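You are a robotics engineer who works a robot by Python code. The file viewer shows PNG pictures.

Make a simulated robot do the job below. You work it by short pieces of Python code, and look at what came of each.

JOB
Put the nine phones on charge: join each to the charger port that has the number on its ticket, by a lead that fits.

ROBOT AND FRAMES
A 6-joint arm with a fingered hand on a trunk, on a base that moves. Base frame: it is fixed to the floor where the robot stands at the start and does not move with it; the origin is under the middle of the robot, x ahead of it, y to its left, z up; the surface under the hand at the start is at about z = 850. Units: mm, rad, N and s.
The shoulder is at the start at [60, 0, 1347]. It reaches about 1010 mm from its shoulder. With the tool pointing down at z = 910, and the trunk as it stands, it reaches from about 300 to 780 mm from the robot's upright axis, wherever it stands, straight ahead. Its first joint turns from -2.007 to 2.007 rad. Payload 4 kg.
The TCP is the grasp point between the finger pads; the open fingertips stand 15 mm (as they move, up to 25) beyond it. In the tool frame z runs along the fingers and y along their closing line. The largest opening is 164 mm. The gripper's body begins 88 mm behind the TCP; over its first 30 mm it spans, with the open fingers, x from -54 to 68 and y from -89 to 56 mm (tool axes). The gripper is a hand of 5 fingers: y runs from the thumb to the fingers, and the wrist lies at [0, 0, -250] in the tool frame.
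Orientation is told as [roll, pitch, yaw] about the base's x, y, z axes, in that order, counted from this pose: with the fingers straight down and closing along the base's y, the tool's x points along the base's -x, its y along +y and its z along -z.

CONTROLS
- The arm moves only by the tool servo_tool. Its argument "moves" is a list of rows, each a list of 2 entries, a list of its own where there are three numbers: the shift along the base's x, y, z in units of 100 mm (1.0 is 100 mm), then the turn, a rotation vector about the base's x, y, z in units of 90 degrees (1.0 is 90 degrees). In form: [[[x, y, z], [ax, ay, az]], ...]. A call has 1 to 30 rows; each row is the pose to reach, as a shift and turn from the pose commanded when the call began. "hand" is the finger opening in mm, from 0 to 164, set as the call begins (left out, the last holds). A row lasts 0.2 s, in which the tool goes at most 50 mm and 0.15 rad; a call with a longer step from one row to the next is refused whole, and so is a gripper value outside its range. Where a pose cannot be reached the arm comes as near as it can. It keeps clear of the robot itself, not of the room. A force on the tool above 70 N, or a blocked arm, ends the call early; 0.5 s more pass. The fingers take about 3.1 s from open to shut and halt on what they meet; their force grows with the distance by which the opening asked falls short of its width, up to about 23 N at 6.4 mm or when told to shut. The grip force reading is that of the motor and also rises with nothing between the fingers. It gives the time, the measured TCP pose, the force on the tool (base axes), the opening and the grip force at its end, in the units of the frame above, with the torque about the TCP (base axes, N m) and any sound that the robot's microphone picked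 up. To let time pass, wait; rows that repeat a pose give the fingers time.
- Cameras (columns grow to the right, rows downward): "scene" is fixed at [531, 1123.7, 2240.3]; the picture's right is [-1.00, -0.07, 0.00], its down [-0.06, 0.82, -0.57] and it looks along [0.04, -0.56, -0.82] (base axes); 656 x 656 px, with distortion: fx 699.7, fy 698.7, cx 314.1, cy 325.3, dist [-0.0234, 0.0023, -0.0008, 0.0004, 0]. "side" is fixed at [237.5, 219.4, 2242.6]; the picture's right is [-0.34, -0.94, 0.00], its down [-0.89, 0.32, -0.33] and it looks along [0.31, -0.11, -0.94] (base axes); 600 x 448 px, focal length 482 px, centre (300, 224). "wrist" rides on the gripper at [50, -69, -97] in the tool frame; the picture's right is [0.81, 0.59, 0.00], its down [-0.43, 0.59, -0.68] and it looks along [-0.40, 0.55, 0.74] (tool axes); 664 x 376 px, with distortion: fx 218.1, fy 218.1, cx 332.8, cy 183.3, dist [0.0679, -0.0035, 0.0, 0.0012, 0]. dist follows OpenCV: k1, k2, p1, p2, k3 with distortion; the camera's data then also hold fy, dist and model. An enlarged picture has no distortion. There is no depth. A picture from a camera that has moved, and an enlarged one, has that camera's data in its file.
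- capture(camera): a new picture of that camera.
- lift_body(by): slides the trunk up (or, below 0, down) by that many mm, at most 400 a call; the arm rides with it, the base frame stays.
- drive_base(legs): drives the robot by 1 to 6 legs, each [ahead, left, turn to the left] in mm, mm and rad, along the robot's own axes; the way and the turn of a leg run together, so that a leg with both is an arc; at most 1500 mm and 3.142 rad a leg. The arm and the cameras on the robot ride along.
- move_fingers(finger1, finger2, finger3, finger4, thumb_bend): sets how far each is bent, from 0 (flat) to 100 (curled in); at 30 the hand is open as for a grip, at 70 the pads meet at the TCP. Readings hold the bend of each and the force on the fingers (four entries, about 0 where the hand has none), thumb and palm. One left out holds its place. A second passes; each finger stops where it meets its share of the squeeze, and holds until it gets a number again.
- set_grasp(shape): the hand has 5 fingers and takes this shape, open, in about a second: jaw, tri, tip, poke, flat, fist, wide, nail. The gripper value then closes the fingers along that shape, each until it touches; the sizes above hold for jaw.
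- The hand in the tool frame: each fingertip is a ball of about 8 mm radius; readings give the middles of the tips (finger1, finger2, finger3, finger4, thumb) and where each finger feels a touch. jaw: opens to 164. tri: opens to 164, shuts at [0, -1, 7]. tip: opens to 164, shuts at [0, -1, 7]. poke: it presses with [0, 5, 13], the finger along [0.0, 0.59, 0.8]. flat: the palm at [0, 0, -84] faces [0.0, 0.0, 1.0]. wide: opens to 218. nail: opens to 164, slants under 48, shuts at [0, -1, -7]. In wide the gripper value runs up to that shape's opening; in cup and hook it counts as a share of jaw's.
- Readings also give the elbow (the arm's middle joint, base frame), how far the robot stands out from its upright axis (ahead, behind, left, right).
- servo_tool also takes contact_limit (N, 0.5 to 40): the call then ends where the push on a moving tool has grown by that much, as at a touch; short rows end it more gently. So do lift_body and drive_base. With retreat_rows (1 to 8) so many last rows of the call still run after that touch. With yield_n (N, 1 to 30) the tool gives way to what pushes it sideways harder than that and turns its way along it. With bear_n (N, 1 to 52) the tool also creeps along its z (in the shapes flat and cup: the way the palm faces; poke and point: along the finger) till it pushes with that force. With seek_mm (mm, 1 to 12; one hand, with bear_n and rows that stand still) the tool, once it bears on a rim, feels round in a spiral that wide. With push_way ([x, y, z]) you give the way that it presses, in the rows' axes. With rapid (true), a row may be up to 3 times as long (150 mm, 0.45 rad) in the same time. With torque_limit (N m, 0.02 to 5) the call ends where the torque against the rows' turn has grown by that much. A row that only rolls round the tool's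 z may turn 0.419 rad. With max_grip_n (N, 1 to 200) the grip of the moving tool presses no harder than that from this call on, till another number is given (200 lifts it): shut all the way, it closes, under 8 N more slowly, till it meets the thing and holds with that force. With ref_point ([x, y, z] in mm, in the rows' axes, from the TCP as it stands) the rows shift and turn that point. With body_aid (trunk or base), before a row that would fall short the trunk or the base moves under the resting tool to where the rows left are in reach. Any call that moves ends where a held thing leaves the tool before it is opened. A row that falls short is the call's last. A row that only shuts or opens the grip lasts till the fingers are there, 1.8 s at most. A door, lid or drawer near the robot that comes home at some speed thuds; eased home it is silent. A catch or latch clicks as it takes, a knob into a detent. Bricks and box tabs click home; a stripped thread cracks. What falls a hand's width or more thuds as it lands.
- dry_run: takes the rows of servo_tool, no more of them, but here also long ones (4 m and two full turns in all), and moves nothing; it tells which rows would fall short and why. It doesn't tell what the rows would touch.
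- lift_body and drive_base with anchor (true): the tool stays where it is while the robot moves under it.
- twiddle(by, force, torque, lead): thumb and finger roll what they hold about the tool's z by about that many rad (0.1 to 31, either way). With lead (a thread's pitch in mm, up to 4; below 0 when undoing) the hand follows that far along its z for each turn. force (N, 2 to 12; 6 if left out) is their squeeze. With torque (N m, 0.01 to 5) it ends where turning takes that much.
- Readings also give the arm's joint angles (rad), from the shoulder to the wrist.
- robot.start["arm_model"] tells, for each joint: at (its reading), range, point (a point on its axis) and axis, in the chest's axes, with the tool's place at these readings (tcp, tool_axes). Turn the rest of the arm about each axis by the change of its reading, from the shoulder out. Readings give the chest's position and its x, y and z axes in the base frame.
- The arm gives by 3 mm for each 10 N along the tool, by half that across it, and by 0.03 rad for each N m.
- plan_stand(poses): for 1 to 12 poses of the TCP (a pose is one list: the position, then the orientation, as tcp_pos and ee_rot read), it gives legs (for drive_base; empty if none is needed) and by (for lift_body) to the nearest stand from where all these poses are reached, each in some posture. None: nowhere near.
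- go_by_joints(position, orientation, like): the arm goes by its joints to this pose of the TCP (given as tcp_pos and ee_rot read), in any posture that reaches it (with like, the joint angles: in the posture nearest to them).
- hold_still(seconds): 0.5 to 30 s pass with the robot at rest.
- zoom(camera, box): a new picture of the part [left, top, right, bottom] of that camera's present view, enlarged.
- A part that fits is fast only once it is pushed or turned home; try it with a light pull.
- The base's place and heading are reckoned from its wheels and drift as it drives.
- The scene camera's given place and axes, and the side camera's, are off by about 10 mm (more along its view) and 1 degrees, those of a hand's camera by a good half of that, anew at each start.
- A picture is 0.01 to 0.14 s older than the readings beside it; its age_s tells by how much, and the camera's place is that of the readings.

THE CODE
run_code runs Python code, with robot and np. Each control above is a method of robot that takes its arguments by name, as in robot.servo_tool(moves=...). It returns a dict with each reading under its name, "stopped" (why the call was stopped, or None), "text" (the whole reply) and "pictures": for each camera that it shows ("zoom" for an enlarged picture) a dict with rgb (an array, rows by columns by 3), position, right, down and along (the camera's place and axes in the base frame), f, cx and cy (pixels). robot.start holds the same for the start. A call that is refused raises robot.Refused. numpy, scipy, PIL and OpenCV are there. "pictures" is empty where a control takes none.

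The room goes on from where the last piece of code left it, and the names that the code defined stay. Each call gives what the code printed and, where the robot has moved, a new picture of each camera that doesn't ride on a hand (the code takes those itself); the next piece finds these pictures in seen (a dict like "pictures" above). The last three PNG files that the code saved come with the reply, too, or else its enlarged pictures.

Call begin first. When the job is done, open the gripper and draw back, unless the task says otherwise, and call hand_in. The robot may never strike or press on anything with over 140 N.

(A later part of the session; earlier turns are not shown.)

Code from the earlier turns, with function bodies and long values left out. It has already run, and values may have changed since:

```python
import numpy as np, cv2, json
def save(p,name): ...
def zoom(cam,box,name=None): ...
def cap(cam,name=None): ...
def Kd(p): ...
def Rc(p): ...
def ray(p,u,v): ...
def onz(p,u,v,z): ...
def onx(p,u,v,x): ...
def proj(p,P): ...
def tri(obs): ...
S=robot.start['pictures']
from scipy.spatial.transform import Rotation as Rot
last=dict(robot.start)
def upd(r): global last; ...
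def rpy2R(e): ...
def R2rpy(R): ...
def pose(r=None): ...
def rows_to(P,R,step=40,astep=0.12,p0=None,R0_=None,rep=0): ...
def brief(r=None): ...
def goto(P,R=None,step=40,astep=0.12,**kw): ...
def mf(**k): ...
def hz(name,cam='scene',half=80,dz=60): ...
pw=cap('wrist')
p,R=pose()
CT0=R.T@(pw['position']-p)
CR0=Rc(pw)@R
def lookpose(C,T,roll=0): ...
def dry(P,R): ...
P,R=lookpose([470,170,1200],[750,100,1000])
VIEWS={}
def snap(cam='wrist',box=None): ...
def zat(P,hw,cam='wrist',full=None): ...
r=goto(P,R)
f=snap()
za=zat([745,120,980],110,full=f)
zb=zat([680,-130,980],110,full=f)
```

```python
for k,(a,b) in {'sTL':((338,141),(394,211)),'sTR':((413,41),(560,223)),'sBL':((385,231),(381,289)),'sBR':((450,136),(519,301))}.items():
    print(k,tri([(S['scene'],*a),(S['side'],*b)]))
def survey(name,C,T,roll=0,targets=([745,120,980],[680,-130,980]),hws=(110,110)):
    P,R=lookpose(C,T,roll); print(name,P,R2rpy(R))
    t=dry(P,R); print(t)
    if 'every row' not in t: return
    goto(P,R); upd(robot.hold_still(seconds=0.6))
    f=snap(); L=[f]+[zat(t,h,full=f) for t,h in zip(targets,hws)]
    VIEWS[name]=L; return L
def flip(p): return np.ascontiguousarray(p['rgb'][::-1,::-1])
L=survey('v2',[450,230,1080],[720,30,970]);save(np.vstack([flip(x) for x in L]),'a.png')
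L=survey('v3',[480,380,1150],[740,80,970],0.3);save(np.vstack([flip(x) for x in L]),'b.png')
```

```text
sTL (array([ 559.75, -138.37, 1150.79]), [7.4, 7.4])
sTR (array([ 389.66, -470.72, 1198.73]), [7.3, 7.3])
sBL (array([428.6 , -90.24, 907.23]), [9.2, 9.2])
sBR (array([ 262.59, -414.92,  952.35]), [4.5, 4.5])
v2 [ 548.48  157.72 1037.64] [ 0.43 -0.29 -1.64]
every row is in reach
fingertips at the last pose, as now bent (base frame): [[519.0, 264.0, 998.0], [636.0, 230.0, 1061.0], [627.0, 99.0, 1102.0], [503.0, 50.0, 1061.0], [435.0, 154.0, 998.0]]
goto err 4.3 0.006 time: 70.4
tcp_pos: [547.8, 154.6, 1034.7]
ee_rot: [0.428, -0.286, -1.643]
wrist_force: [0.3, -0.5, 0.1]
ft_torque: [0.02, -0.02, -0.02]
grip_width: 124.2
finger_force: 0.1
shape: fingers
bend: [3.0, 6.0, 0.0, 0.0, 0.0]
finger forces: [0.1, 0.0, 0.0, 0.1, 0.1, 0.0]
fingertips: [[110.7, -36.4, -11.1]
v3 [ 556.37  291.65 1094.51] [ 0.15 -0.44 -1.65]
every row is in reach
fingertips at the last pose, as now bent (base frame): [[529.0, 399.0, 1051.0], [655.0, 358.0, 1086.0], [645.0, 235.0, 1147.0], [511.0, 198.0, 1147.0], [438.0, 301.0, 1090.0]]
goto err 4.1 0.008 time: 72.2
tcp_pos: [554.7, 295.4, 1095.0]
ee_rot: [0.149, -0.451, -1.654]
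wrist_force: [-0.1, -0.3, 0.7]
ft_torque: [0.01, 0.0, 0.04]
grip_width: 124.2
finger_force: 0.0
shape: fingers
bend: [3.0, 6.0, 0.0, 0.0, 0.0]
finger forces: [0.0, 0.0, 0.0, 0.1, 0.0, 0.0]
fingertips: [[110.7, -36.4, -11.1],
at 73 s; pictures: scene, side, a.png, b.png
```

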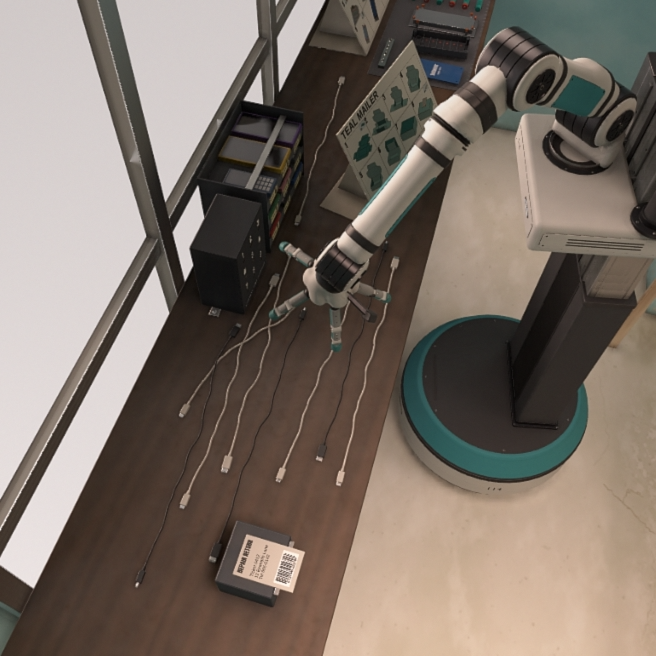

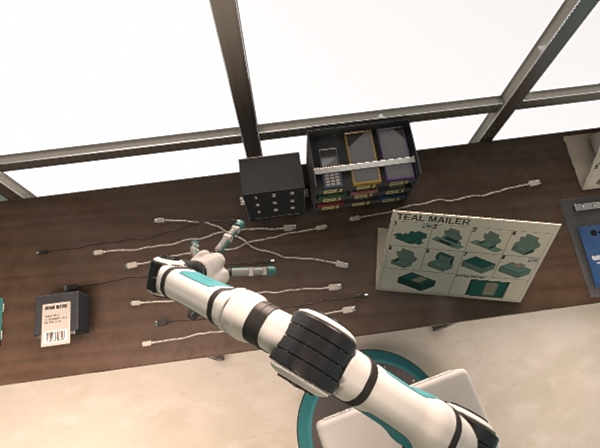

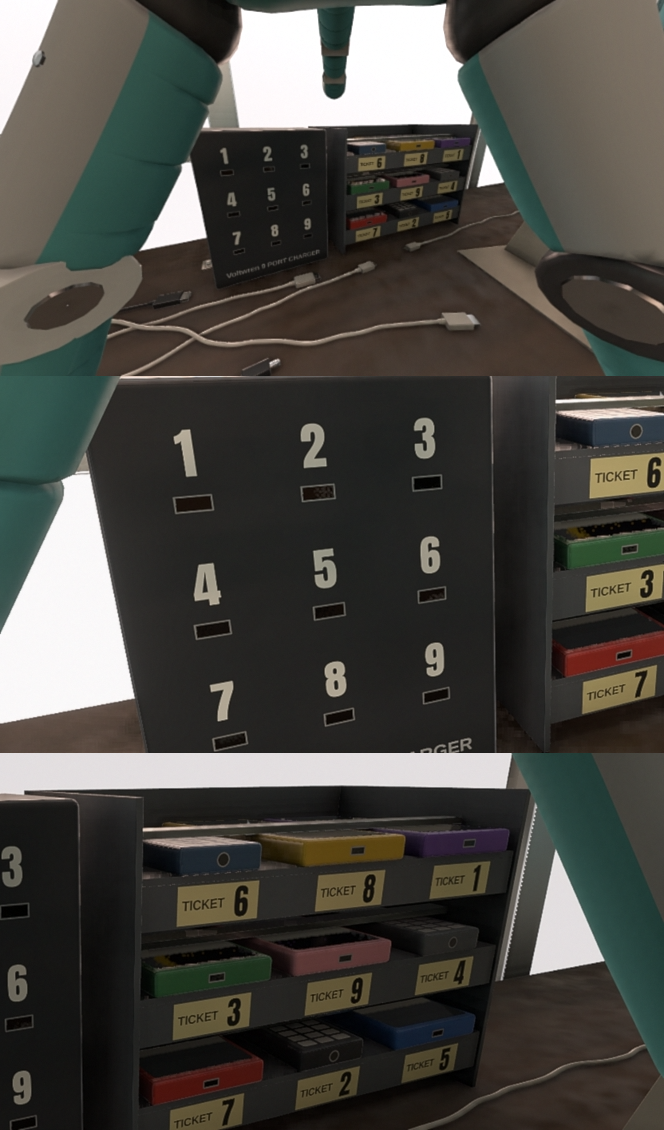

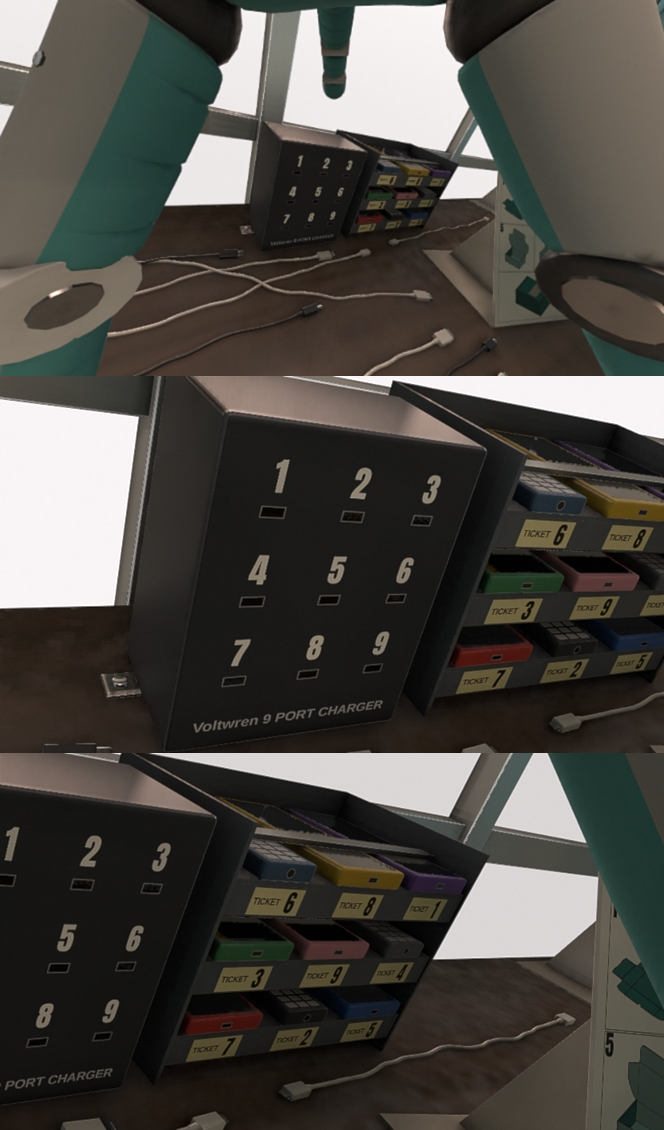

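```python
def uf(p,u,v,off):
    H,W=p['rgb'].shape[:2]; return (W-1-u,H-1-(v-off))
a1=[(441,231),(338,233),(237,235),(428,146),(335,148),(243,150),(418,74),(333,76),(248,78)]
a2=[(193,504),(318,493),(427,483),(212,630),(329,611),(431,595),(230,741),(339,717),(436,695)]
a3=[(272,512),(352,517),(422,520),(252,601),(329,600),(396,598),(233,681),(307,674),(373,668)]
PORT={}
for i in range(9):
    X,e=tri([(VIEWS['v1'][1],*a1[i]),(VIEWS['v2'][1],*uf(VIEWS['v2'][1],*a2[i],376)),(VIEWS['v3'][1],*uf(VIEWS['v3'][1],*a3[i],376))]);PORT[i+1]=X;print(i+1,X,e)
b1={7:(517,87),2:(362,90),5:(208,95),3:(491,170),9:(320,174),6:(459,273),8:(270,277)}
b2={6:(223,859),8:(358,850),1:(469,843),3:(217,977),9:(345,958),4:(453,942),7:(211,1083),2:(334,1056),5:(438,1033)}
b3={6:(291,873),8:(373,880),1:(441,886),3:(256,954),9:(338,952),4:(406,950),7:(225,1026),2:(306,1017),5:(374,1009)}
PH={}
for k in b2:
    o=[(VIEWS['v2'][2],*uf(VIEWS['v2'][2],*b2[k],753)),(VIEWS['v3'][2],*uf(VIEWS['v3'][2],*b3[k],753))]
    if k in b1:o.append((VIEWS['v1'][2],*b1[k]))
    X,e=tri(o);PH[k]=X;print('ph',k,X,e)
print(robot.start['arm_model'])
```

```text
1 [ 745.43  171.5  1016.65] [0.2, 0.6, 0.7]
2 [ 734.91  122.04 1016.46] [0.3, 0.6, 0.5]
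3 [ 723.6    73.23 1017.05] [0.6, 1.0, 0.9]
4 [745.72 171.26 960.15] [0.1, 1.0, 0.9]
5 [734.62 122.11 960.33] [0.4, 0.7, 0.5]
6 [723.81  73.3  960.56] [0.5, 1.0, 0.8]
7 [746.04 171.26 903.15] [0.1, 0.5, 0.6]
8 [734.92 122.29 903.6 ] [0.3, 0.7, 0.7]
9 [723.2   73.49 904.6 ] [0.4, 0.7, 0.6]
ph 6 [ 697.96  -39.26 1034.93] [1.0, 0.8, 0.7]
ph 8 [ 678.17 -130.47 1035.02] [1.4, 0.8, 1.5]
ph 1 [ 659.34 -227.52 1034.  ] [0.9, 0.9]
ph 3 [699.26 -40.65 968.7 ] [0.8, 0.2, 0.8]
ph 9 [ 678.99 -131.88  969.38] [1.2, 0.8, 1.0]
ph 4 [ 662.67 -235.46  966.92] [1.1, 1.1]
ph 7 [700.74 -42.07 902.03] [0.8, 0.2, 1.0]
ph 2 [ 679.53 -132.55  903.6 ] [1.4, 1.0, 0.9]
ph 5 [ 659.68 -224.88  904.51] [2.2, 2.1, 1.2]
{'at': [0.11397, 0.17872, 0.0, 1.98304, 0.00105, 0.97965, -1.68686], 'range': [[-1.95477, 1.95477], [-0.31416, 2.70526], [0.0, 0.0], [0.03491, 2.56563], [-2.86234, 2.86234], [-1.41372, 1.41372], [-3.00197, 3.00197]], 'point': [[58.6, -0.8, -99.6], [58.5, -0.9, 0.4], [77.1, -3.1, 104.6], [158.5, -12.6, 340.7], [286.9, -27.3, 301.1], [513.8, -53.2, 148.2], [513.9, -53.1, 78.2]], 'axis': [[0.0011, 0.0007, -1.0], [0.1138, 0.9935, 0.0008], [0.0, 0.0, 0.0], [0.1138, 0.9935, 0.0008], [0.8257, -0.0941, -0.5563], [0.1144, 0.9934, 0.0017], [0.0015, 0.0015, -1.0]], 'slides': [False, False, False, False, False, False, False], 'tcp': [514.2, -52.8, -101.8], 'tool_axes': [[-1.0, -0.0015, -0.0015], [-0.0015, 1.0, 0.0015], [0.0015, 0.0015, -1.0]]}
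at 73 s; pictures: none, as the robot has not moved
```

```python
from scipy.optimize import least_squares
AM=robot.start['arm_model']
q0=np.array(AM['at']);JP=np.array(AM['point']);JA=np.array(AM['axis']);JR=np.array(AM['range'])
T0=np.array(AM['tcp']);TA=np.array(AM['tool_axes']).T
def rodr(a,t):
    K=np.array([[0,-a[2],a[1]],[a[2],0,-a[0]],[-a[1],a[0],0]]);return np.eye(3)+np.sin(t)*K+(1-np.cos(t))*K@K
JAn=np.array([a/max(np.linalg.norm(a),1e-9) for a in JA])
def chest(r=None):
    r=r or last; return np.array(r['chest position']),np.array(r['chest axes']).T
def fk(q,ch=None):
    R=np.eye(3);t=np.zeros(3);pts=[]
    for i in range(7):
        pts.append(R@JP[i]+t)
        if i==2: continue
        Ri=rodr(JAn[i],q[i]-q0[i]); t=t+R@(JP[i]-Ri@JP[i]); R=R@Ri
    cp,cR=ch or chest()
    return cR@(R@T0+t)+cp,cR@R@TA,np.array(pts)@cR.T+cp
IDX=[0,1,3,4,5,6]
def ik(P,R,qi=None,ch=None):
    qi=np.array(last['joint angles'] if qi is None else qi,float)
    def res(x):
        q=qi.copy();q[IDX]=x;p,r,_=fk(q,ch)
        return np.r_[p-P,200*Rot.from_matrix(r@R.T).as_rotvec()]
    s=least_squares(res,np.clip(qi[IDX],JR[IDX,0]+1e-3,JR[IDX,1]-1e-3),bounds=(JR[IDX,0],JR[IDX,1]))
    q=qi.copy();q[IDX]=s.x;return q,float(np.linalg.norm(s.fun))
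print(fk(last['joint angles'])[0],last['tcp_pos'])
YAW=np.radians(-12.6)
NV=np.array([np.cos(YAW),np.sin(YAW),0]);LV=np.array([-np.sin(YAW),np.cos(YAW),0]);UV=np.array([0,0,1.])
def toT(P): P=np.array(P,float);return np.stack([P@NV,P@LV,P[...,2]],-1)
def frT(Q): Q=np.array(Q,float);return Q[...,0:1]*NV+Q[...,1:2]*LV+Q[...,2:3]*UV
for k in PORT: print(k,toT(PORT[k]),toT(PH[k]))
CMD=[pose()[0],pose()[1]]
L=survey('v4',[480,120,1180],[735,110,960],-0.5,hws=(80,110));save(np.vstack([flip(x) for x in L]),'a.png')
L=survey('v5',[520,280,1130],[735,110,960],0.7,hws=(80,110));save(np.vstack([flip(x) for x in L]),'b.png')
L=survey('v6',[470,160,1020],[735,90,960],0.0,hws=(80,110));save(np.vstack([flip(x) for x in L]),'c.png')
```

```text
[ 554.52  293.39 1096.66] [555.5, 292.9, 1094.2]
1 [ 690.07  329.98 1016.65] [ 693.09  -78.21 1034.  ]
2 [ 690.59  279.41 1016.46] [692.08  18.88 903.6 ]
3 [ 690.2   229.31 1017.05] [691.28 112.87 968.7 ]
4 [690.4  329.81 960.15] [698.08 -85.23 966.92]
5 [690.29 279.42 960.33] [692.85 -75.56 904.51]
6 [690.39 229.43 960.56] [ 689.72  113.94 1034.93]
7 [690.72 329.88 903.15] [693.04 111.8  902.03]
8 [690.54 279.66 903.6 ] [ 690.29   20.61 1035.02]
9 [689.76 229.48 904.6 ] [691.41  19.41 969.38]
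v4 [ 576.78  117.76 1094.29] [ 0.26  0.27 -1.3 ]
every row is in reach
fingertips at the last pose, as now bent (base frame): [[514.0, 211.0, 1125.0], [648.0, 198.0, 1145.0], [685.0, 69.0, 1110.0], [571.0, 4.0, 1065.0], [464.0, 91.0, 1077.0]]
v5 [ 604.68  211.73 1060.11] [-0.26 -0.54 -1.08]
every row is in reach
fingertips at the last pose, as now bent (base frame): [[526.0, 289.0, 1019.0], [662.0, 301.0, 1011.0], [719.0, 197.0, 1082.0], [615.0, 120.0, 1133.0], [495.0, 178.0, 1096.0]]
v6 [591.77 128.39 990.16] [ 0.52 -0.34 -1.29]
every row is in reach
fingertips at the last pose, as now bent (base frame): [[530.0, 218.0, 944.0], [644.0, 232.0, 1018.0], [680.0, 107.0, 1066.0], [586.0, 16.0, 1019.0], [492.0, 84.0, 945.0]]
at 81 s; pictures: scene, side, a.png, b.png, c.png
```

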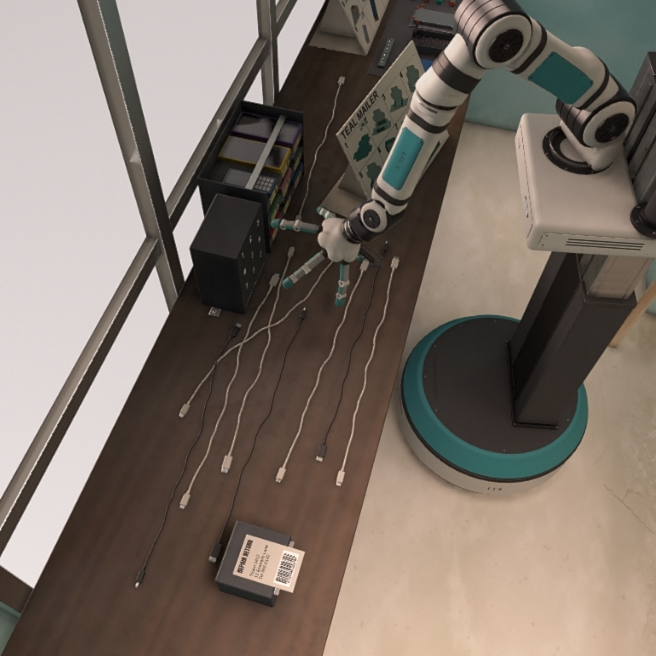

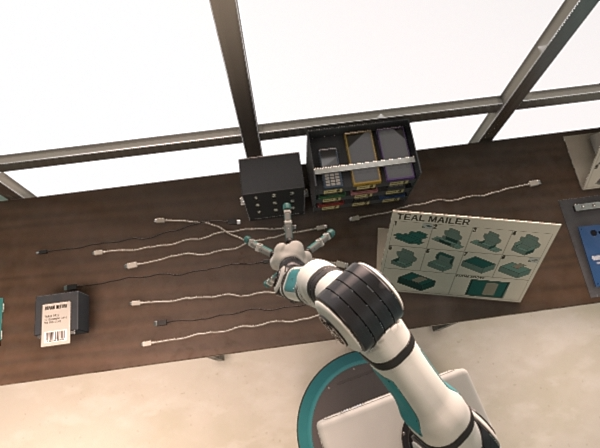

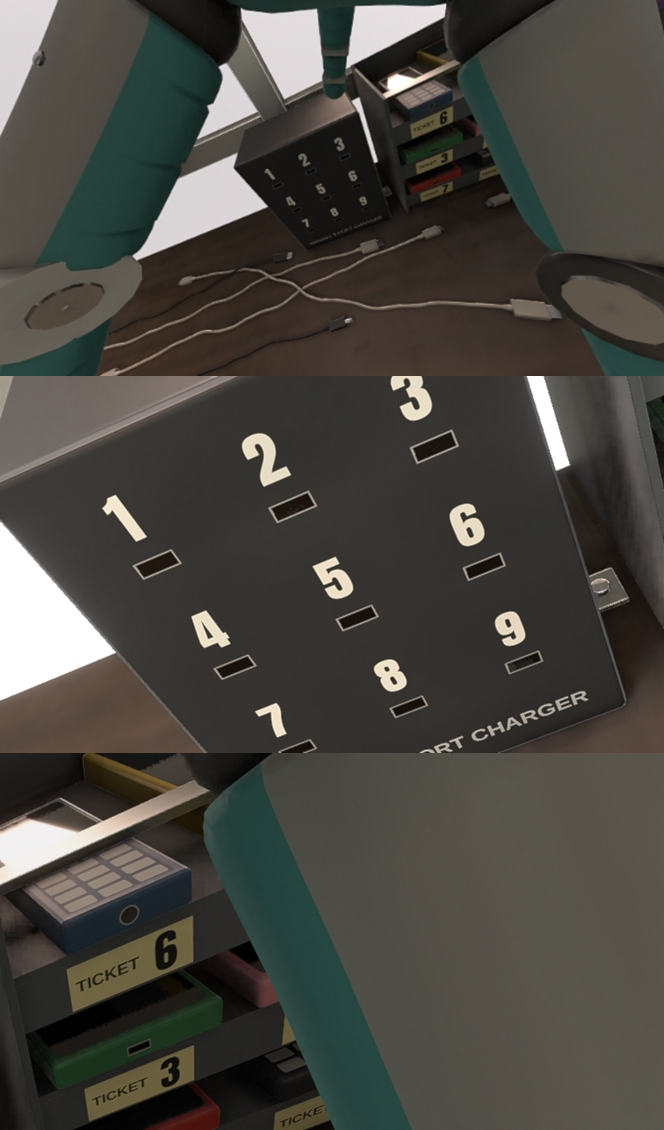

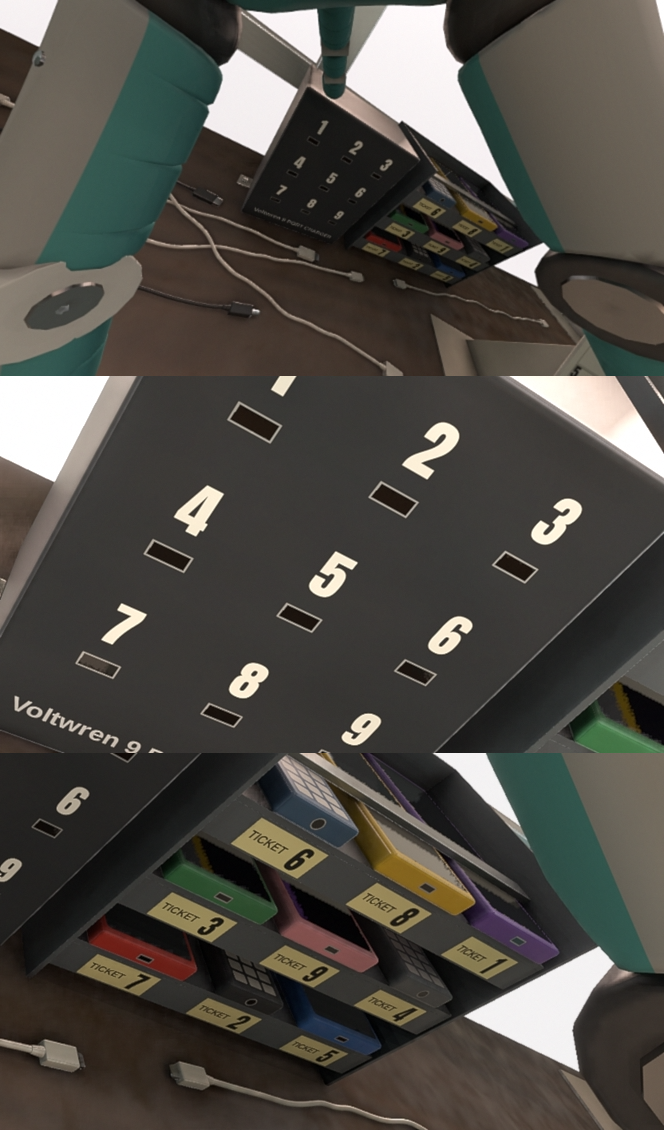

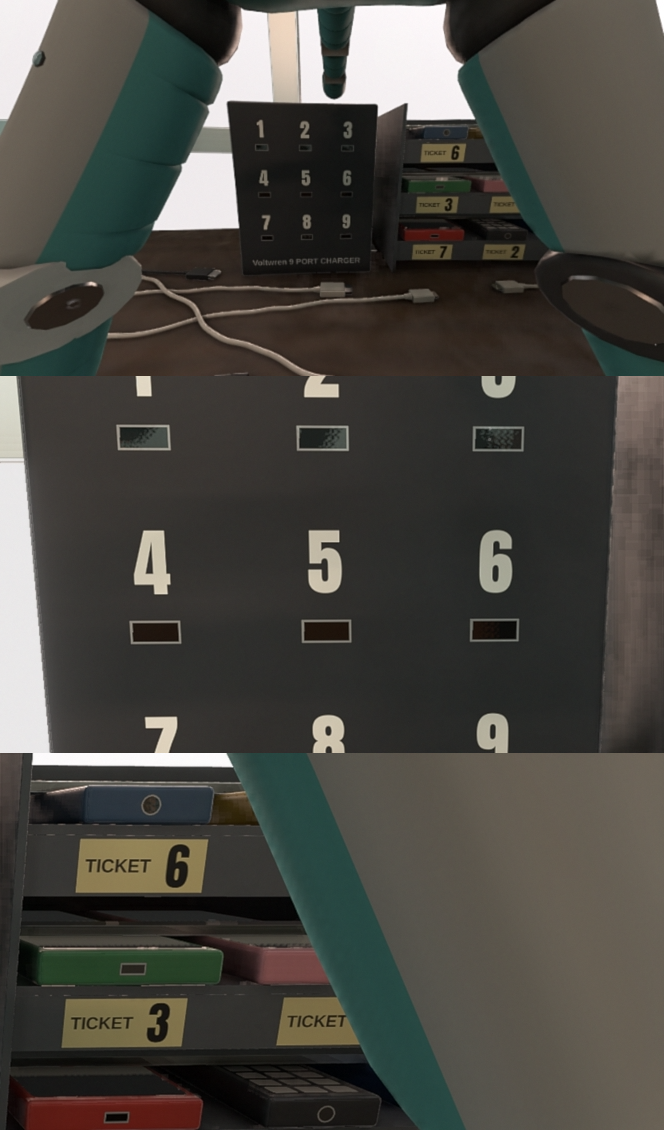

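```python
f=snap()
zs=[zat(PH[k],28,full=f) for k in (6,3,7,2)]
VIEWS['v6']+= [zat([735,110,930],80,full=f),zat([735,110,1000],80,full=f)]
save(np.vstack([np.hstack([flip(zs[0]),flip(zs[1])]),np.hstack([flip(zs[2]),flip(zs[3])])]),'a.png')
def rectify(p,O,ex,ey,w,h,s):
    # image of the plane centred on O; columns along ex, rows along ey; s px per mm
    us=(np.arange(int(w*s))-(int(w*s)-1)/2)/s; vs=(np.arange(int(h*s))-(int(h*s)-1)/2)/s
    U,V=np.meshgrid(us,vs); Pts=O+U[...,None]*ex+V[...,None]*ey
    uv=projf(p,Pts.reshape(-1,3)).reshape(U.shape+(2,)).astype(np.float32)
    H,W=p['rgb'].shape[:2]
    ok=(uv[...,0]>=0)&(uv[...,0]<=W-1)&(uv[...,1]>=0)&(uv[...,1]<=H-1)
    return cv2.remap(p['rgb'],uv[...,0],uv[...,1],cv2.INTER_LINEAR),ok
def projf(p,P):
    Q=(np.atleast_2d(P)-np.array(p['position']))@Rc(p).T
    x=Q[:,0]/Q[:,2];y=Q[:,1]/Q[:,2]
    if 'dist' in p:
        k1,k2,p1,p2,k3=p['dist'];r2=x*x+y*y;g=1+k1*r2+k2*r2*r2+k3*r2**3
        x,y=x*g+2*p1*x*y+p2*(r2+2*x*x),y*g+p1*(r2+2*y*y)+2*p2*x*y
    return np.stack([p['f']*x+p['cx'],p.get('fy',p['f'])*y+p['cy']],-1)
rows=[]
for v in ['v1','v2','v3','v4','v5','v6']:
    rows.append(np.hstack([rectify(VIEWS[v][1],PORT[k],-LV,-UV,26,18,5)[0] for k in range(1,10)]))
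save(np.vstack(rows),'b.png')
```

```text
at 81 s; pictures: a.png, b.png
```

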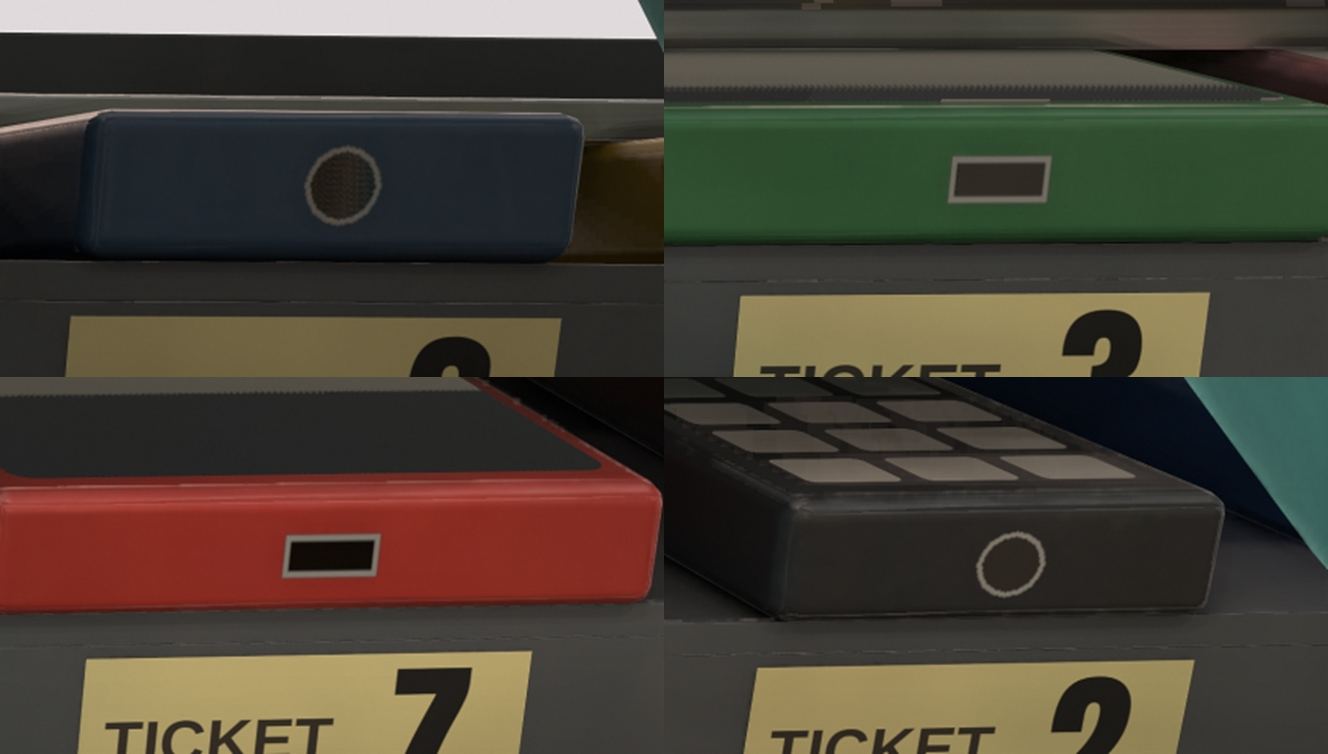

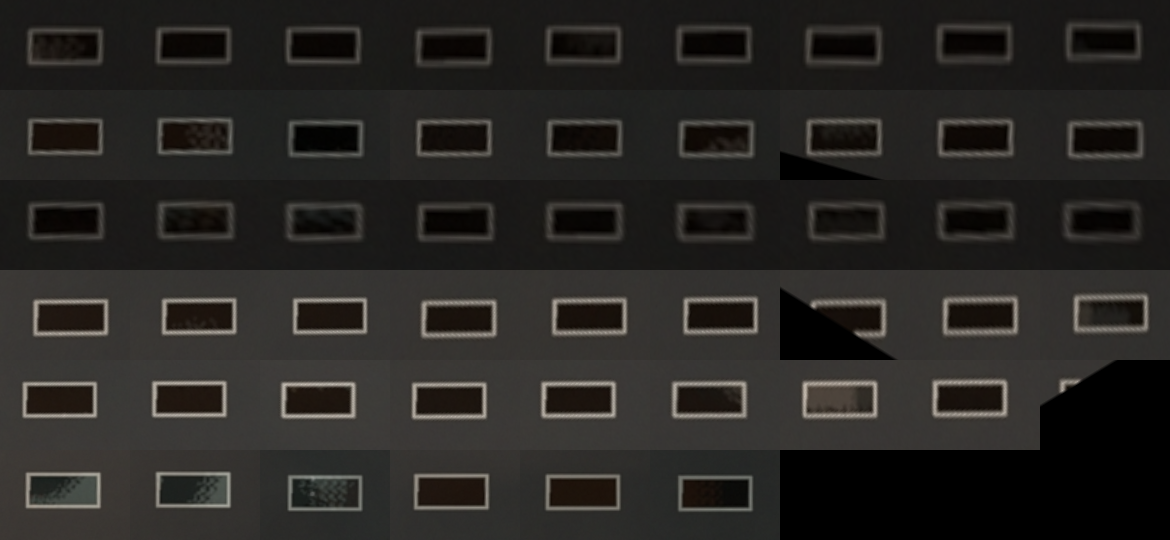

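```python
from scipy.ndimage import gaussian_filter, map_coordinates
def ringtpl(w,h,s=8,t=0.8,round_=False):
    W=int((w+5)*s)|1;H=int((h+5)*s)|1
    U,V=np.meshgrid((np.arange(W)-W//2)/s,(np.arange(H)-H//2)/s)
    if round_: d=np.abs(np.hypot(U,V)-w/2)
    else: d=np.abs(np.maximum(np.abs(U)-w/2,np.abs(V)-h/2))
    T=np.exp(-(d/(t*0.6))**2);return (T-gaussian_filter(T,0.8*s)).astype(np.float32)
def subpk(M):
    j,i=np.unravel_index(np.argmax(M),M.shape)
    if 0<j<M.shape[0]-1 and 0<i<M.shape[1]-1:
        dx=(M[j,i-1]-M[j,i+1])/(2*(M[j,i-1]-2*M[j,i]+M[j,i+1]));dy=(M[j-1,i]-M[j+1,i])/(2*(M[j-1,i]-2*M[j,i]+M[j+1,i]))
    else: dx=dy=0
    return i+dx,j+dy,M[j,i]
def findport(p,P,w=14.2,h=6.4,round_=False,rng=5,s=8):
    im,ok=rectify(p,P,-LV,-UV,w+5+2*rng,h+5+2*rng,s)
    if ok.mean()<0.97: return None
    g=im.astype(np.float32).min(2);g=g-gaussian_filter(g,0.8*s)
    T=ringtpl(w,h,s,round_=round_);M=cv2.matchTemplate(g,T,cv2.TM_CCOEFF_NORMED)
    x,y,sc=subpk(M);x+=(T.shape[1]-1)/2-(g.shape[1]-1)/2;y+=(T.shape[0]-1)/2-(g.shape[0]-1)/2
    Q=P-LV*x/s-UV*y/s
    return projf(p,Q)[0],float(sc),Q
OBS=[]
for v,L in VIEWS.items():
    for p in L[1:]:
        for k in PORT:
            o=findport(p,PORT[k])
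            if o and o[1]>0.6: OBS.append((v,p,('c',k),o[0]))
        for k in PH:
            o=findport(p,PH[k],*((7.6,7.6,True) if k in(2,4,6) else (10,4.3,False)))
            if o and o[1]>0.55: OBS.append((v,p,('p',k),o[0]))
from collections import Counter
print(Counter(o[0] for o in OBS),Counter(o[2] for o in OBS))
def corr(p,x,dp=None):
    q=dict(p); M=Rc(p); dR=Rot.from_rotvec(x[3:6]).as_matrix()
    pos=np.array(p['position'])+M.T@x[:3]; M2=dR@M
    if dp is not None:
        pos=pos+dp[:3]; M2=M2@Rot.from_rotvec(dp[3:]).as_matrix()
    q['position']=pos;q['right'],q['down'],q['along']=M2;return q
def ba(OBS,sp=0.5,sr=0.0015):
    vs=sorted({o[0] for o in OBS});ks=sorted({o[2] for o in OBS})
    X0=np.array([PORT[k] if t=='c' else PH[k] for t,k in ks])
    def res(x):
        dv=x[6:6+6*len(vs)].reshape(-1,6);X=X0+x[6+6*len(vs):].reshape(-1,3);r=[];cache={}
        for v,p,k,uv in OBS:
            if id(p) not in cache: cache[id(p)]=corr(p,x[:6],dv[vs.index(v)])
            r.append((projf(cache[id(p)],X[ks.index(k)])[0]-uv)/p['f']*300/0.12)
        return np.r_[np.ravel(r),(dv/[sp,sp,sp,sr,sr,sr]).ravel(),x[:3]/5,x[3:6]/0.01,(X-X0).ravel()/30]
    s=least_squares(res,np.zeros(6+6*len(vs)+3*len(ks)),loss='soft_l1',x_scale='jac')
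    cov=np.linalg.inv(s.jac.T@s.jac)
    print('cam',s.x[:3],s.x[3:6]*1000,'sd',np.sqrt(np.diag(cov))[:3],np.sqrt(np.diag(cov))[3:6]*1000,'rms',np.sqrt(np.mean(s.fun[:2*len(OBS)]**2)))
    print(s.x[6:6+6*len(vs)].reshape(-1,6)*[1,1,1,1000,1000,1000])
    X=X0+s.x[6+6*len(vs):].reshape(-1,3)
    return s.x[:6],{k:X[i] for i,k in enumerate(ks)}
WX,XX=ba(OBS)
for k in XX: print(k,toT(XX[k]))
```

```text
Counter({'v3': 23, 'v2': 20, 'v6': 20, 'v1': 18, 'v5': 18, 'v4': 10}) Counter({('c', 6): 10, ('c', 5): 9, ('p', 3): 9, ('c', 2): 8, ('c', 3): 8, ('c', 4): 8, ('p', 6): 8, ('c', 1): 7, ('c', 8): 7, ('p', 7): 7, ('c', 9): 6, ('c', 7): 4, ('p', 8): 4, ('p', 9): 3, ('p', 2): 3, ('p', 5): 3, ('p', 1): 3, ('p', 4): 2})
cam [ 0.87 -2.39  2.88] [ 0.66 -4.42 -0.2 ] sd [0.9  0.89 1.77] [1.97 2.11 2.48] rms 0.16790011645687594
[[-0.52  0.08  0.64  0.16  0.04  1.64]
 [-0.01  0.16  0.29 -0.16  0.55 -0.58]
 [-0.08 -0.29 -0.24 -0.07 -0.73 -0.54]
 [-0.14  0.02 -0.12 -0.1  -0.14  0.07]
 [ 0.53 -0.02 -0.05  0.09  0.13 -0.62]
 [ 0.24  0.   -0.29 -0.08 -0.31  0.2 ]]
('c', 1) [ 689.48  331.46 1014.53]
('c', 2) [ 690.1   281.43 1014.4 ]
('c', 3) [ 690.72  231.43 1014.27]
('c', 4) [689.52 331.62 958.46]
('c', 5) [690.15 281.58 958.35]
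('c', 6) [690.74 231.58 958.24]
('c', 7) [689.54 331.78 902.39]
('c', 8) [690.25 281.75 902.3 ]
('c', 9) [690.85 231.74 902.22]
('p', 1) [ 694.24  -71.99 1031.03]
('p', 2) [693.34  22.05 901.25]
('p', 3) [692.11 115.69 966.45]
('p', 4) [694.12 -71.54 966.13]
('p', 5) [694.35 -71.57 901.14]
('p', 6) [ 692.08  115.49 1031.47]
('p', 7) [692.13 115.91 901.49]
('p', 8) [ 693.21   21.77 1031.27]
('p', 9) [693.3   21.93 966.27]
at 81 s; pictures: none, as the robot has not moved
```

```python
YAW=np.radians(-11.92)
NV=np.array([np.cos(YAW),np.sin(YAW),0]);LV=np.array([-np.sin(YAW),np.cos(YAW),0])
for k in PORT: PORT[k]=XX[('c',k)];PH[k]=XX[('p',k)];print(k,toT(PORT[k]),toT(PH[k]))
CAL={'wrist':WX,'scene':np.zeros(6),'side':np.zeros(6)}
def snap(cam='wrist',box=None):
    r=robot.capture(camera=cam) if box is None else robot.zoom(camera=cam,box=[int(round(b)) for b in box])
    raw=dict(r['pictures'][cam if box is None else 'zoom']); raw['cam']=cam
    raw['tp'],raw['tR']=pose()
    p=corr(raw,CAL[cam]);p['raw']={k:v for k,v in raw.items()}
    return p
def goto(P,R=None,step=40,astep=0.12,fine=False,**kw):
    if R is None: R=pose()[1]
    for it in range(10):
        rows=rows_to(P,R,step,astep)
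        r=upd(robot.servo_tool(moves=rows[:30],**kw))
        if r['stopped']: print('STOP',r['stopped']); return r
        if len(rows)<=30: break
    p,Rr=pose()
    e=np.linalg.norm(p-P); ea=np.linalg.norm(Rot.from_matrix(R@Rr.T).as_rotvec())
    if e>6 or ea>0.03: print('goto err',round(e,1),round(ea,3),r['text'][:200])
    return r
P,R=lookpose([500,80,1050],[660,-150,965]);print(P,R2rpy(R));print(dry(P,R))
q,e=ik(P,R);print(q,e,fk(q)[2])
```

```text
1 [ 693.37  323.25 1014.53] [ 693.33  -80.22 1031.03]
2 [ 693.39  273.22 1014.4 ] [693.55  13.82 901.25]
3 [ 693.42  223.21 1014.27] [693.44 107.47 966.45]
4 [693.4  323.41 958.46] [693.22 -79.77 966.13]
5 [693.44 273.37 958.35] [693.45 -79.81 901.14]
6 [693.44 223.37 958.24] [ 693.41  107.27 1031.47]
7 [693.43 323.57 902.39] [693.45 107.69 901.49]
8 [693.55 273.54 902.3 ] [ 693.42   13.54 1031.27]
9 [693.55 223.53 902.22] [693.51  13.71 966.27]
[ 570.71  -20.71 1010.32] [ 0.44 -0.3  -1.97]
every row is in reach
fingertips at the last pose, as now bent (base frame): [[579.0, 91.0, 971.0], [678.0, 23.0, 1036.0], [627.0, -98.0, 1078.0], [495.0, -104.0, 1036.0], [464.0, 14.0, 971.0]]
[-0.18  0.71  0.    2.05 -1.31  0.5   1.74] 4.295426764179244e-13 [[  60.05    1.54 1246.71]
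 [  60.11    1.6  1346.71]
 [ 128.38   14.44 1426.61]
 [ 316.42   49.72 1587.4 ]
 [ 398.84   65.   1481.36]
 [ 498.19   83.32 1225.77]
 [ 518.5    54.2  1165.44]]
at 81 s; pictures: scene, side
```

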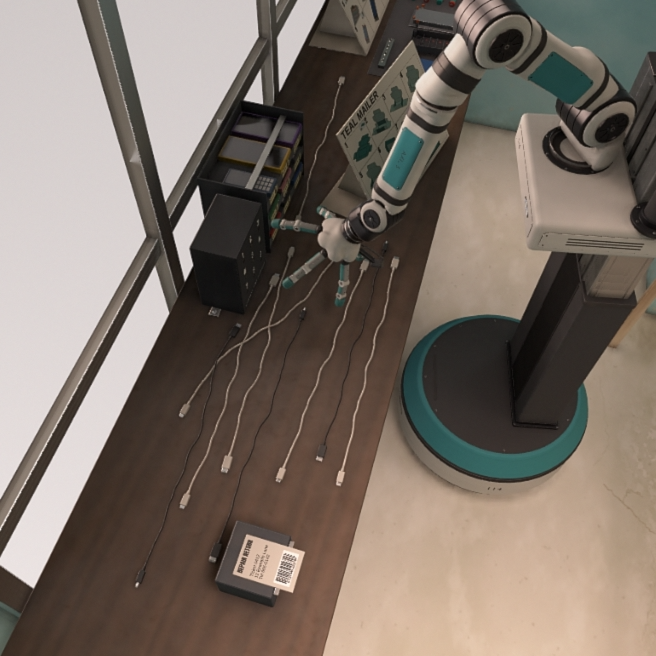

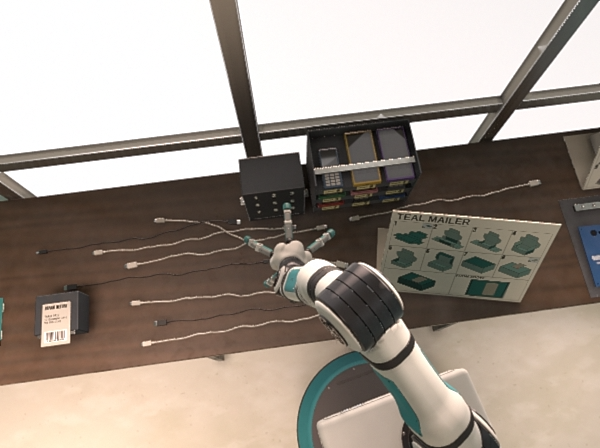

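```python
f=snap()
def zuv(u,v,hw,cam='wrist'):
    H,W=(376,664) if cam=='wrist' else ((656,656) if cam=='scene' else (448,600)); hh=hw*H/W
    x0=np.clip(u-hw,0,W-2*hw);y0=np.clip(v-hh,0,H-2*hh)
    return snap(cam,[x0,y0,x0+2*hw,y0+2*hh])
def grid(ims,nc=2):
    ims=[x['rgb'] if isinstance(x,dict) else x for x in ims]
    H=max(i.shape[0] for i in ims);W=max(i.shape[1] for i in ims)
    ims=[np.pad(i,((0,H-i.shape[0]),(0,W-i.shape[1]),(0,0))) for i in ims]
    while len(ims)%nc: ims.append(np.zeros_like(ims[0]))
    return np.vstack([np.hstack(ims[i:i+nc]) for i in range(0,len(ims),nc)])
PV={}
PV['side']=[zuv(663-334,375-290,40),zuv(663-423,375-296,40),zuv(663-203,375-273,40),zuv(663-510,375-288,40)]
save(grid([flip(x) for x in PV['side']]),'a.png')
PL0={n:onz(f,663-u,375-v,853) for n,(u,v) in dict(c=(334,290),b=(423,296),i=(203,273),s=(510,288)).items()}
print(PL0)
P,R=lookpose([540,130,1120],[640,20,850]);print(P,R2rpy(R));print(dry(P,R))
```

```text
{'c': array([690.45,  99.63, 853.  ]), 'b': array([657.8 ,   6.36, 853.  ]), 'i': array([769.11, 254.16, 853.  ]), 's': array([ 649.03, -101.  ,  853.  ])}
[ 581.02   85.68 1005.67] [-0.2   0.14 -1.79]
every row is in reach
fingertips at the last pose, as now bent (base frame): [[573.0, 199.0, 1038.0], [690.0, 135.0, 1006.0], [661.0, 1.0, 987.0], [525.0, -16.0, 1006.0], [470.0, 107.0, 1040.0]]
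at 81 s; pictures: scene, side, a.png
```

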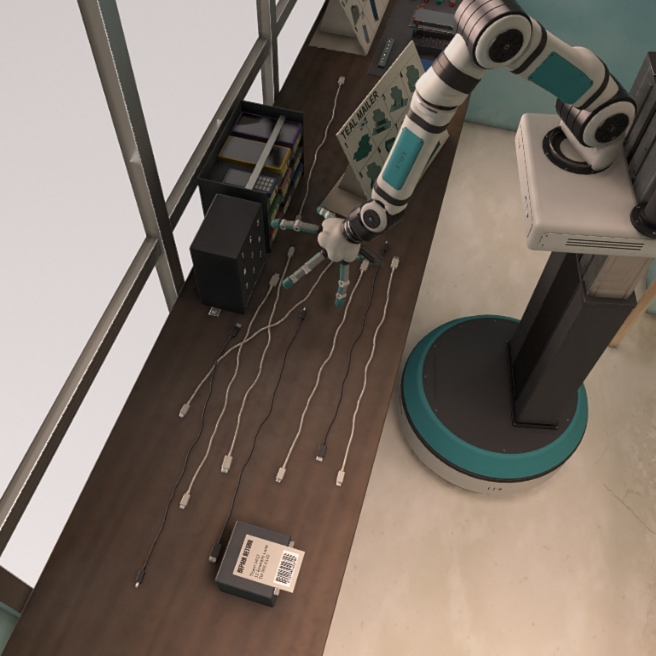

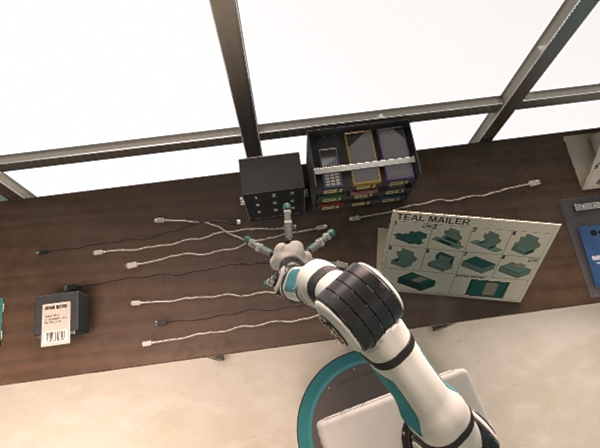

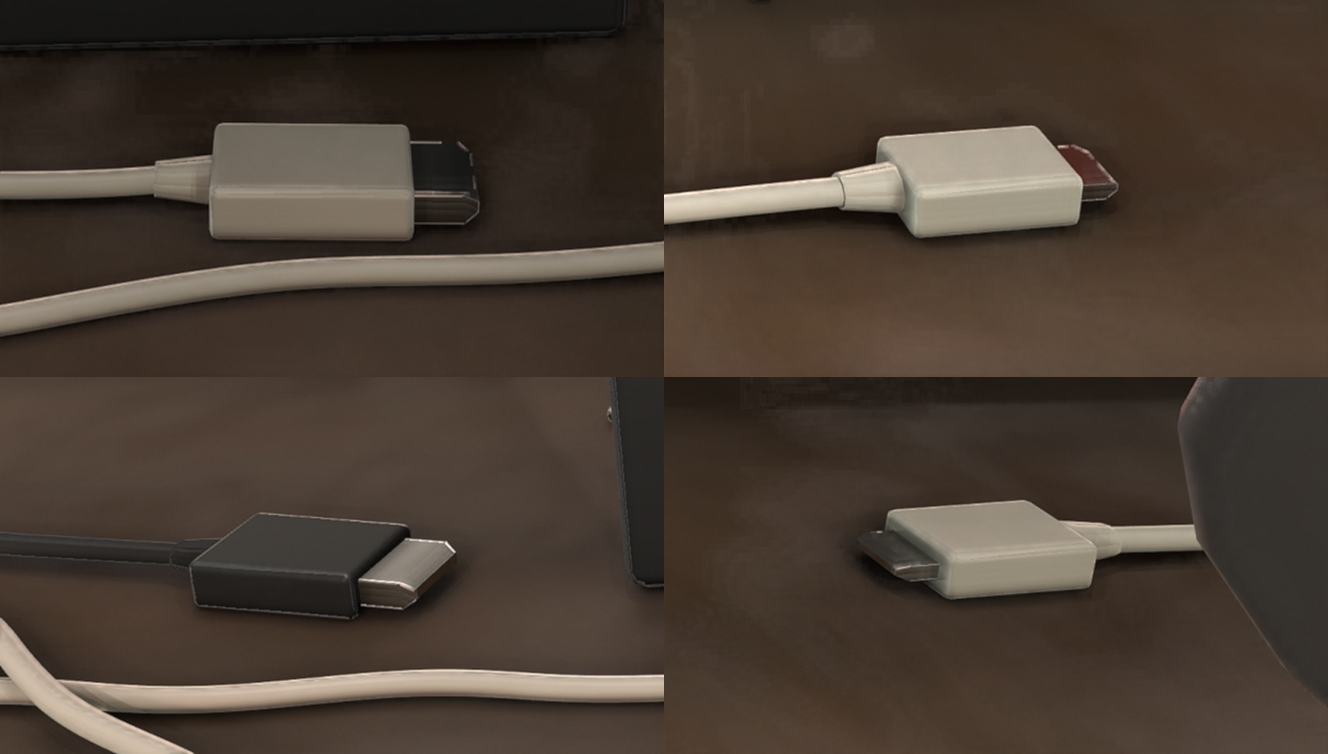

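```python
goto(P,R);upd(robot.hold_still(seconds=0.6))
f=snap();save(flip(f),'a.png');VIEWS['v7']=[f]
PL0.update(d=np.array([535,-8,853.]),e=np.array([480,35,853.]),h=np.array([620,195,853.]))
PV['top']={k:zat(PL0[k],30,full=f) for k in 'cbsd'}
save(grid([flip(x) for x in PV['top'].values()]),'b.png')
zr=zat(PH[9],70,full=f);VIEWS['v7'].append(zr)
save(flip(zr),'c.png')
```

```text
at 84 s; pictures: scene, side, a.png, b.png, c.png
```

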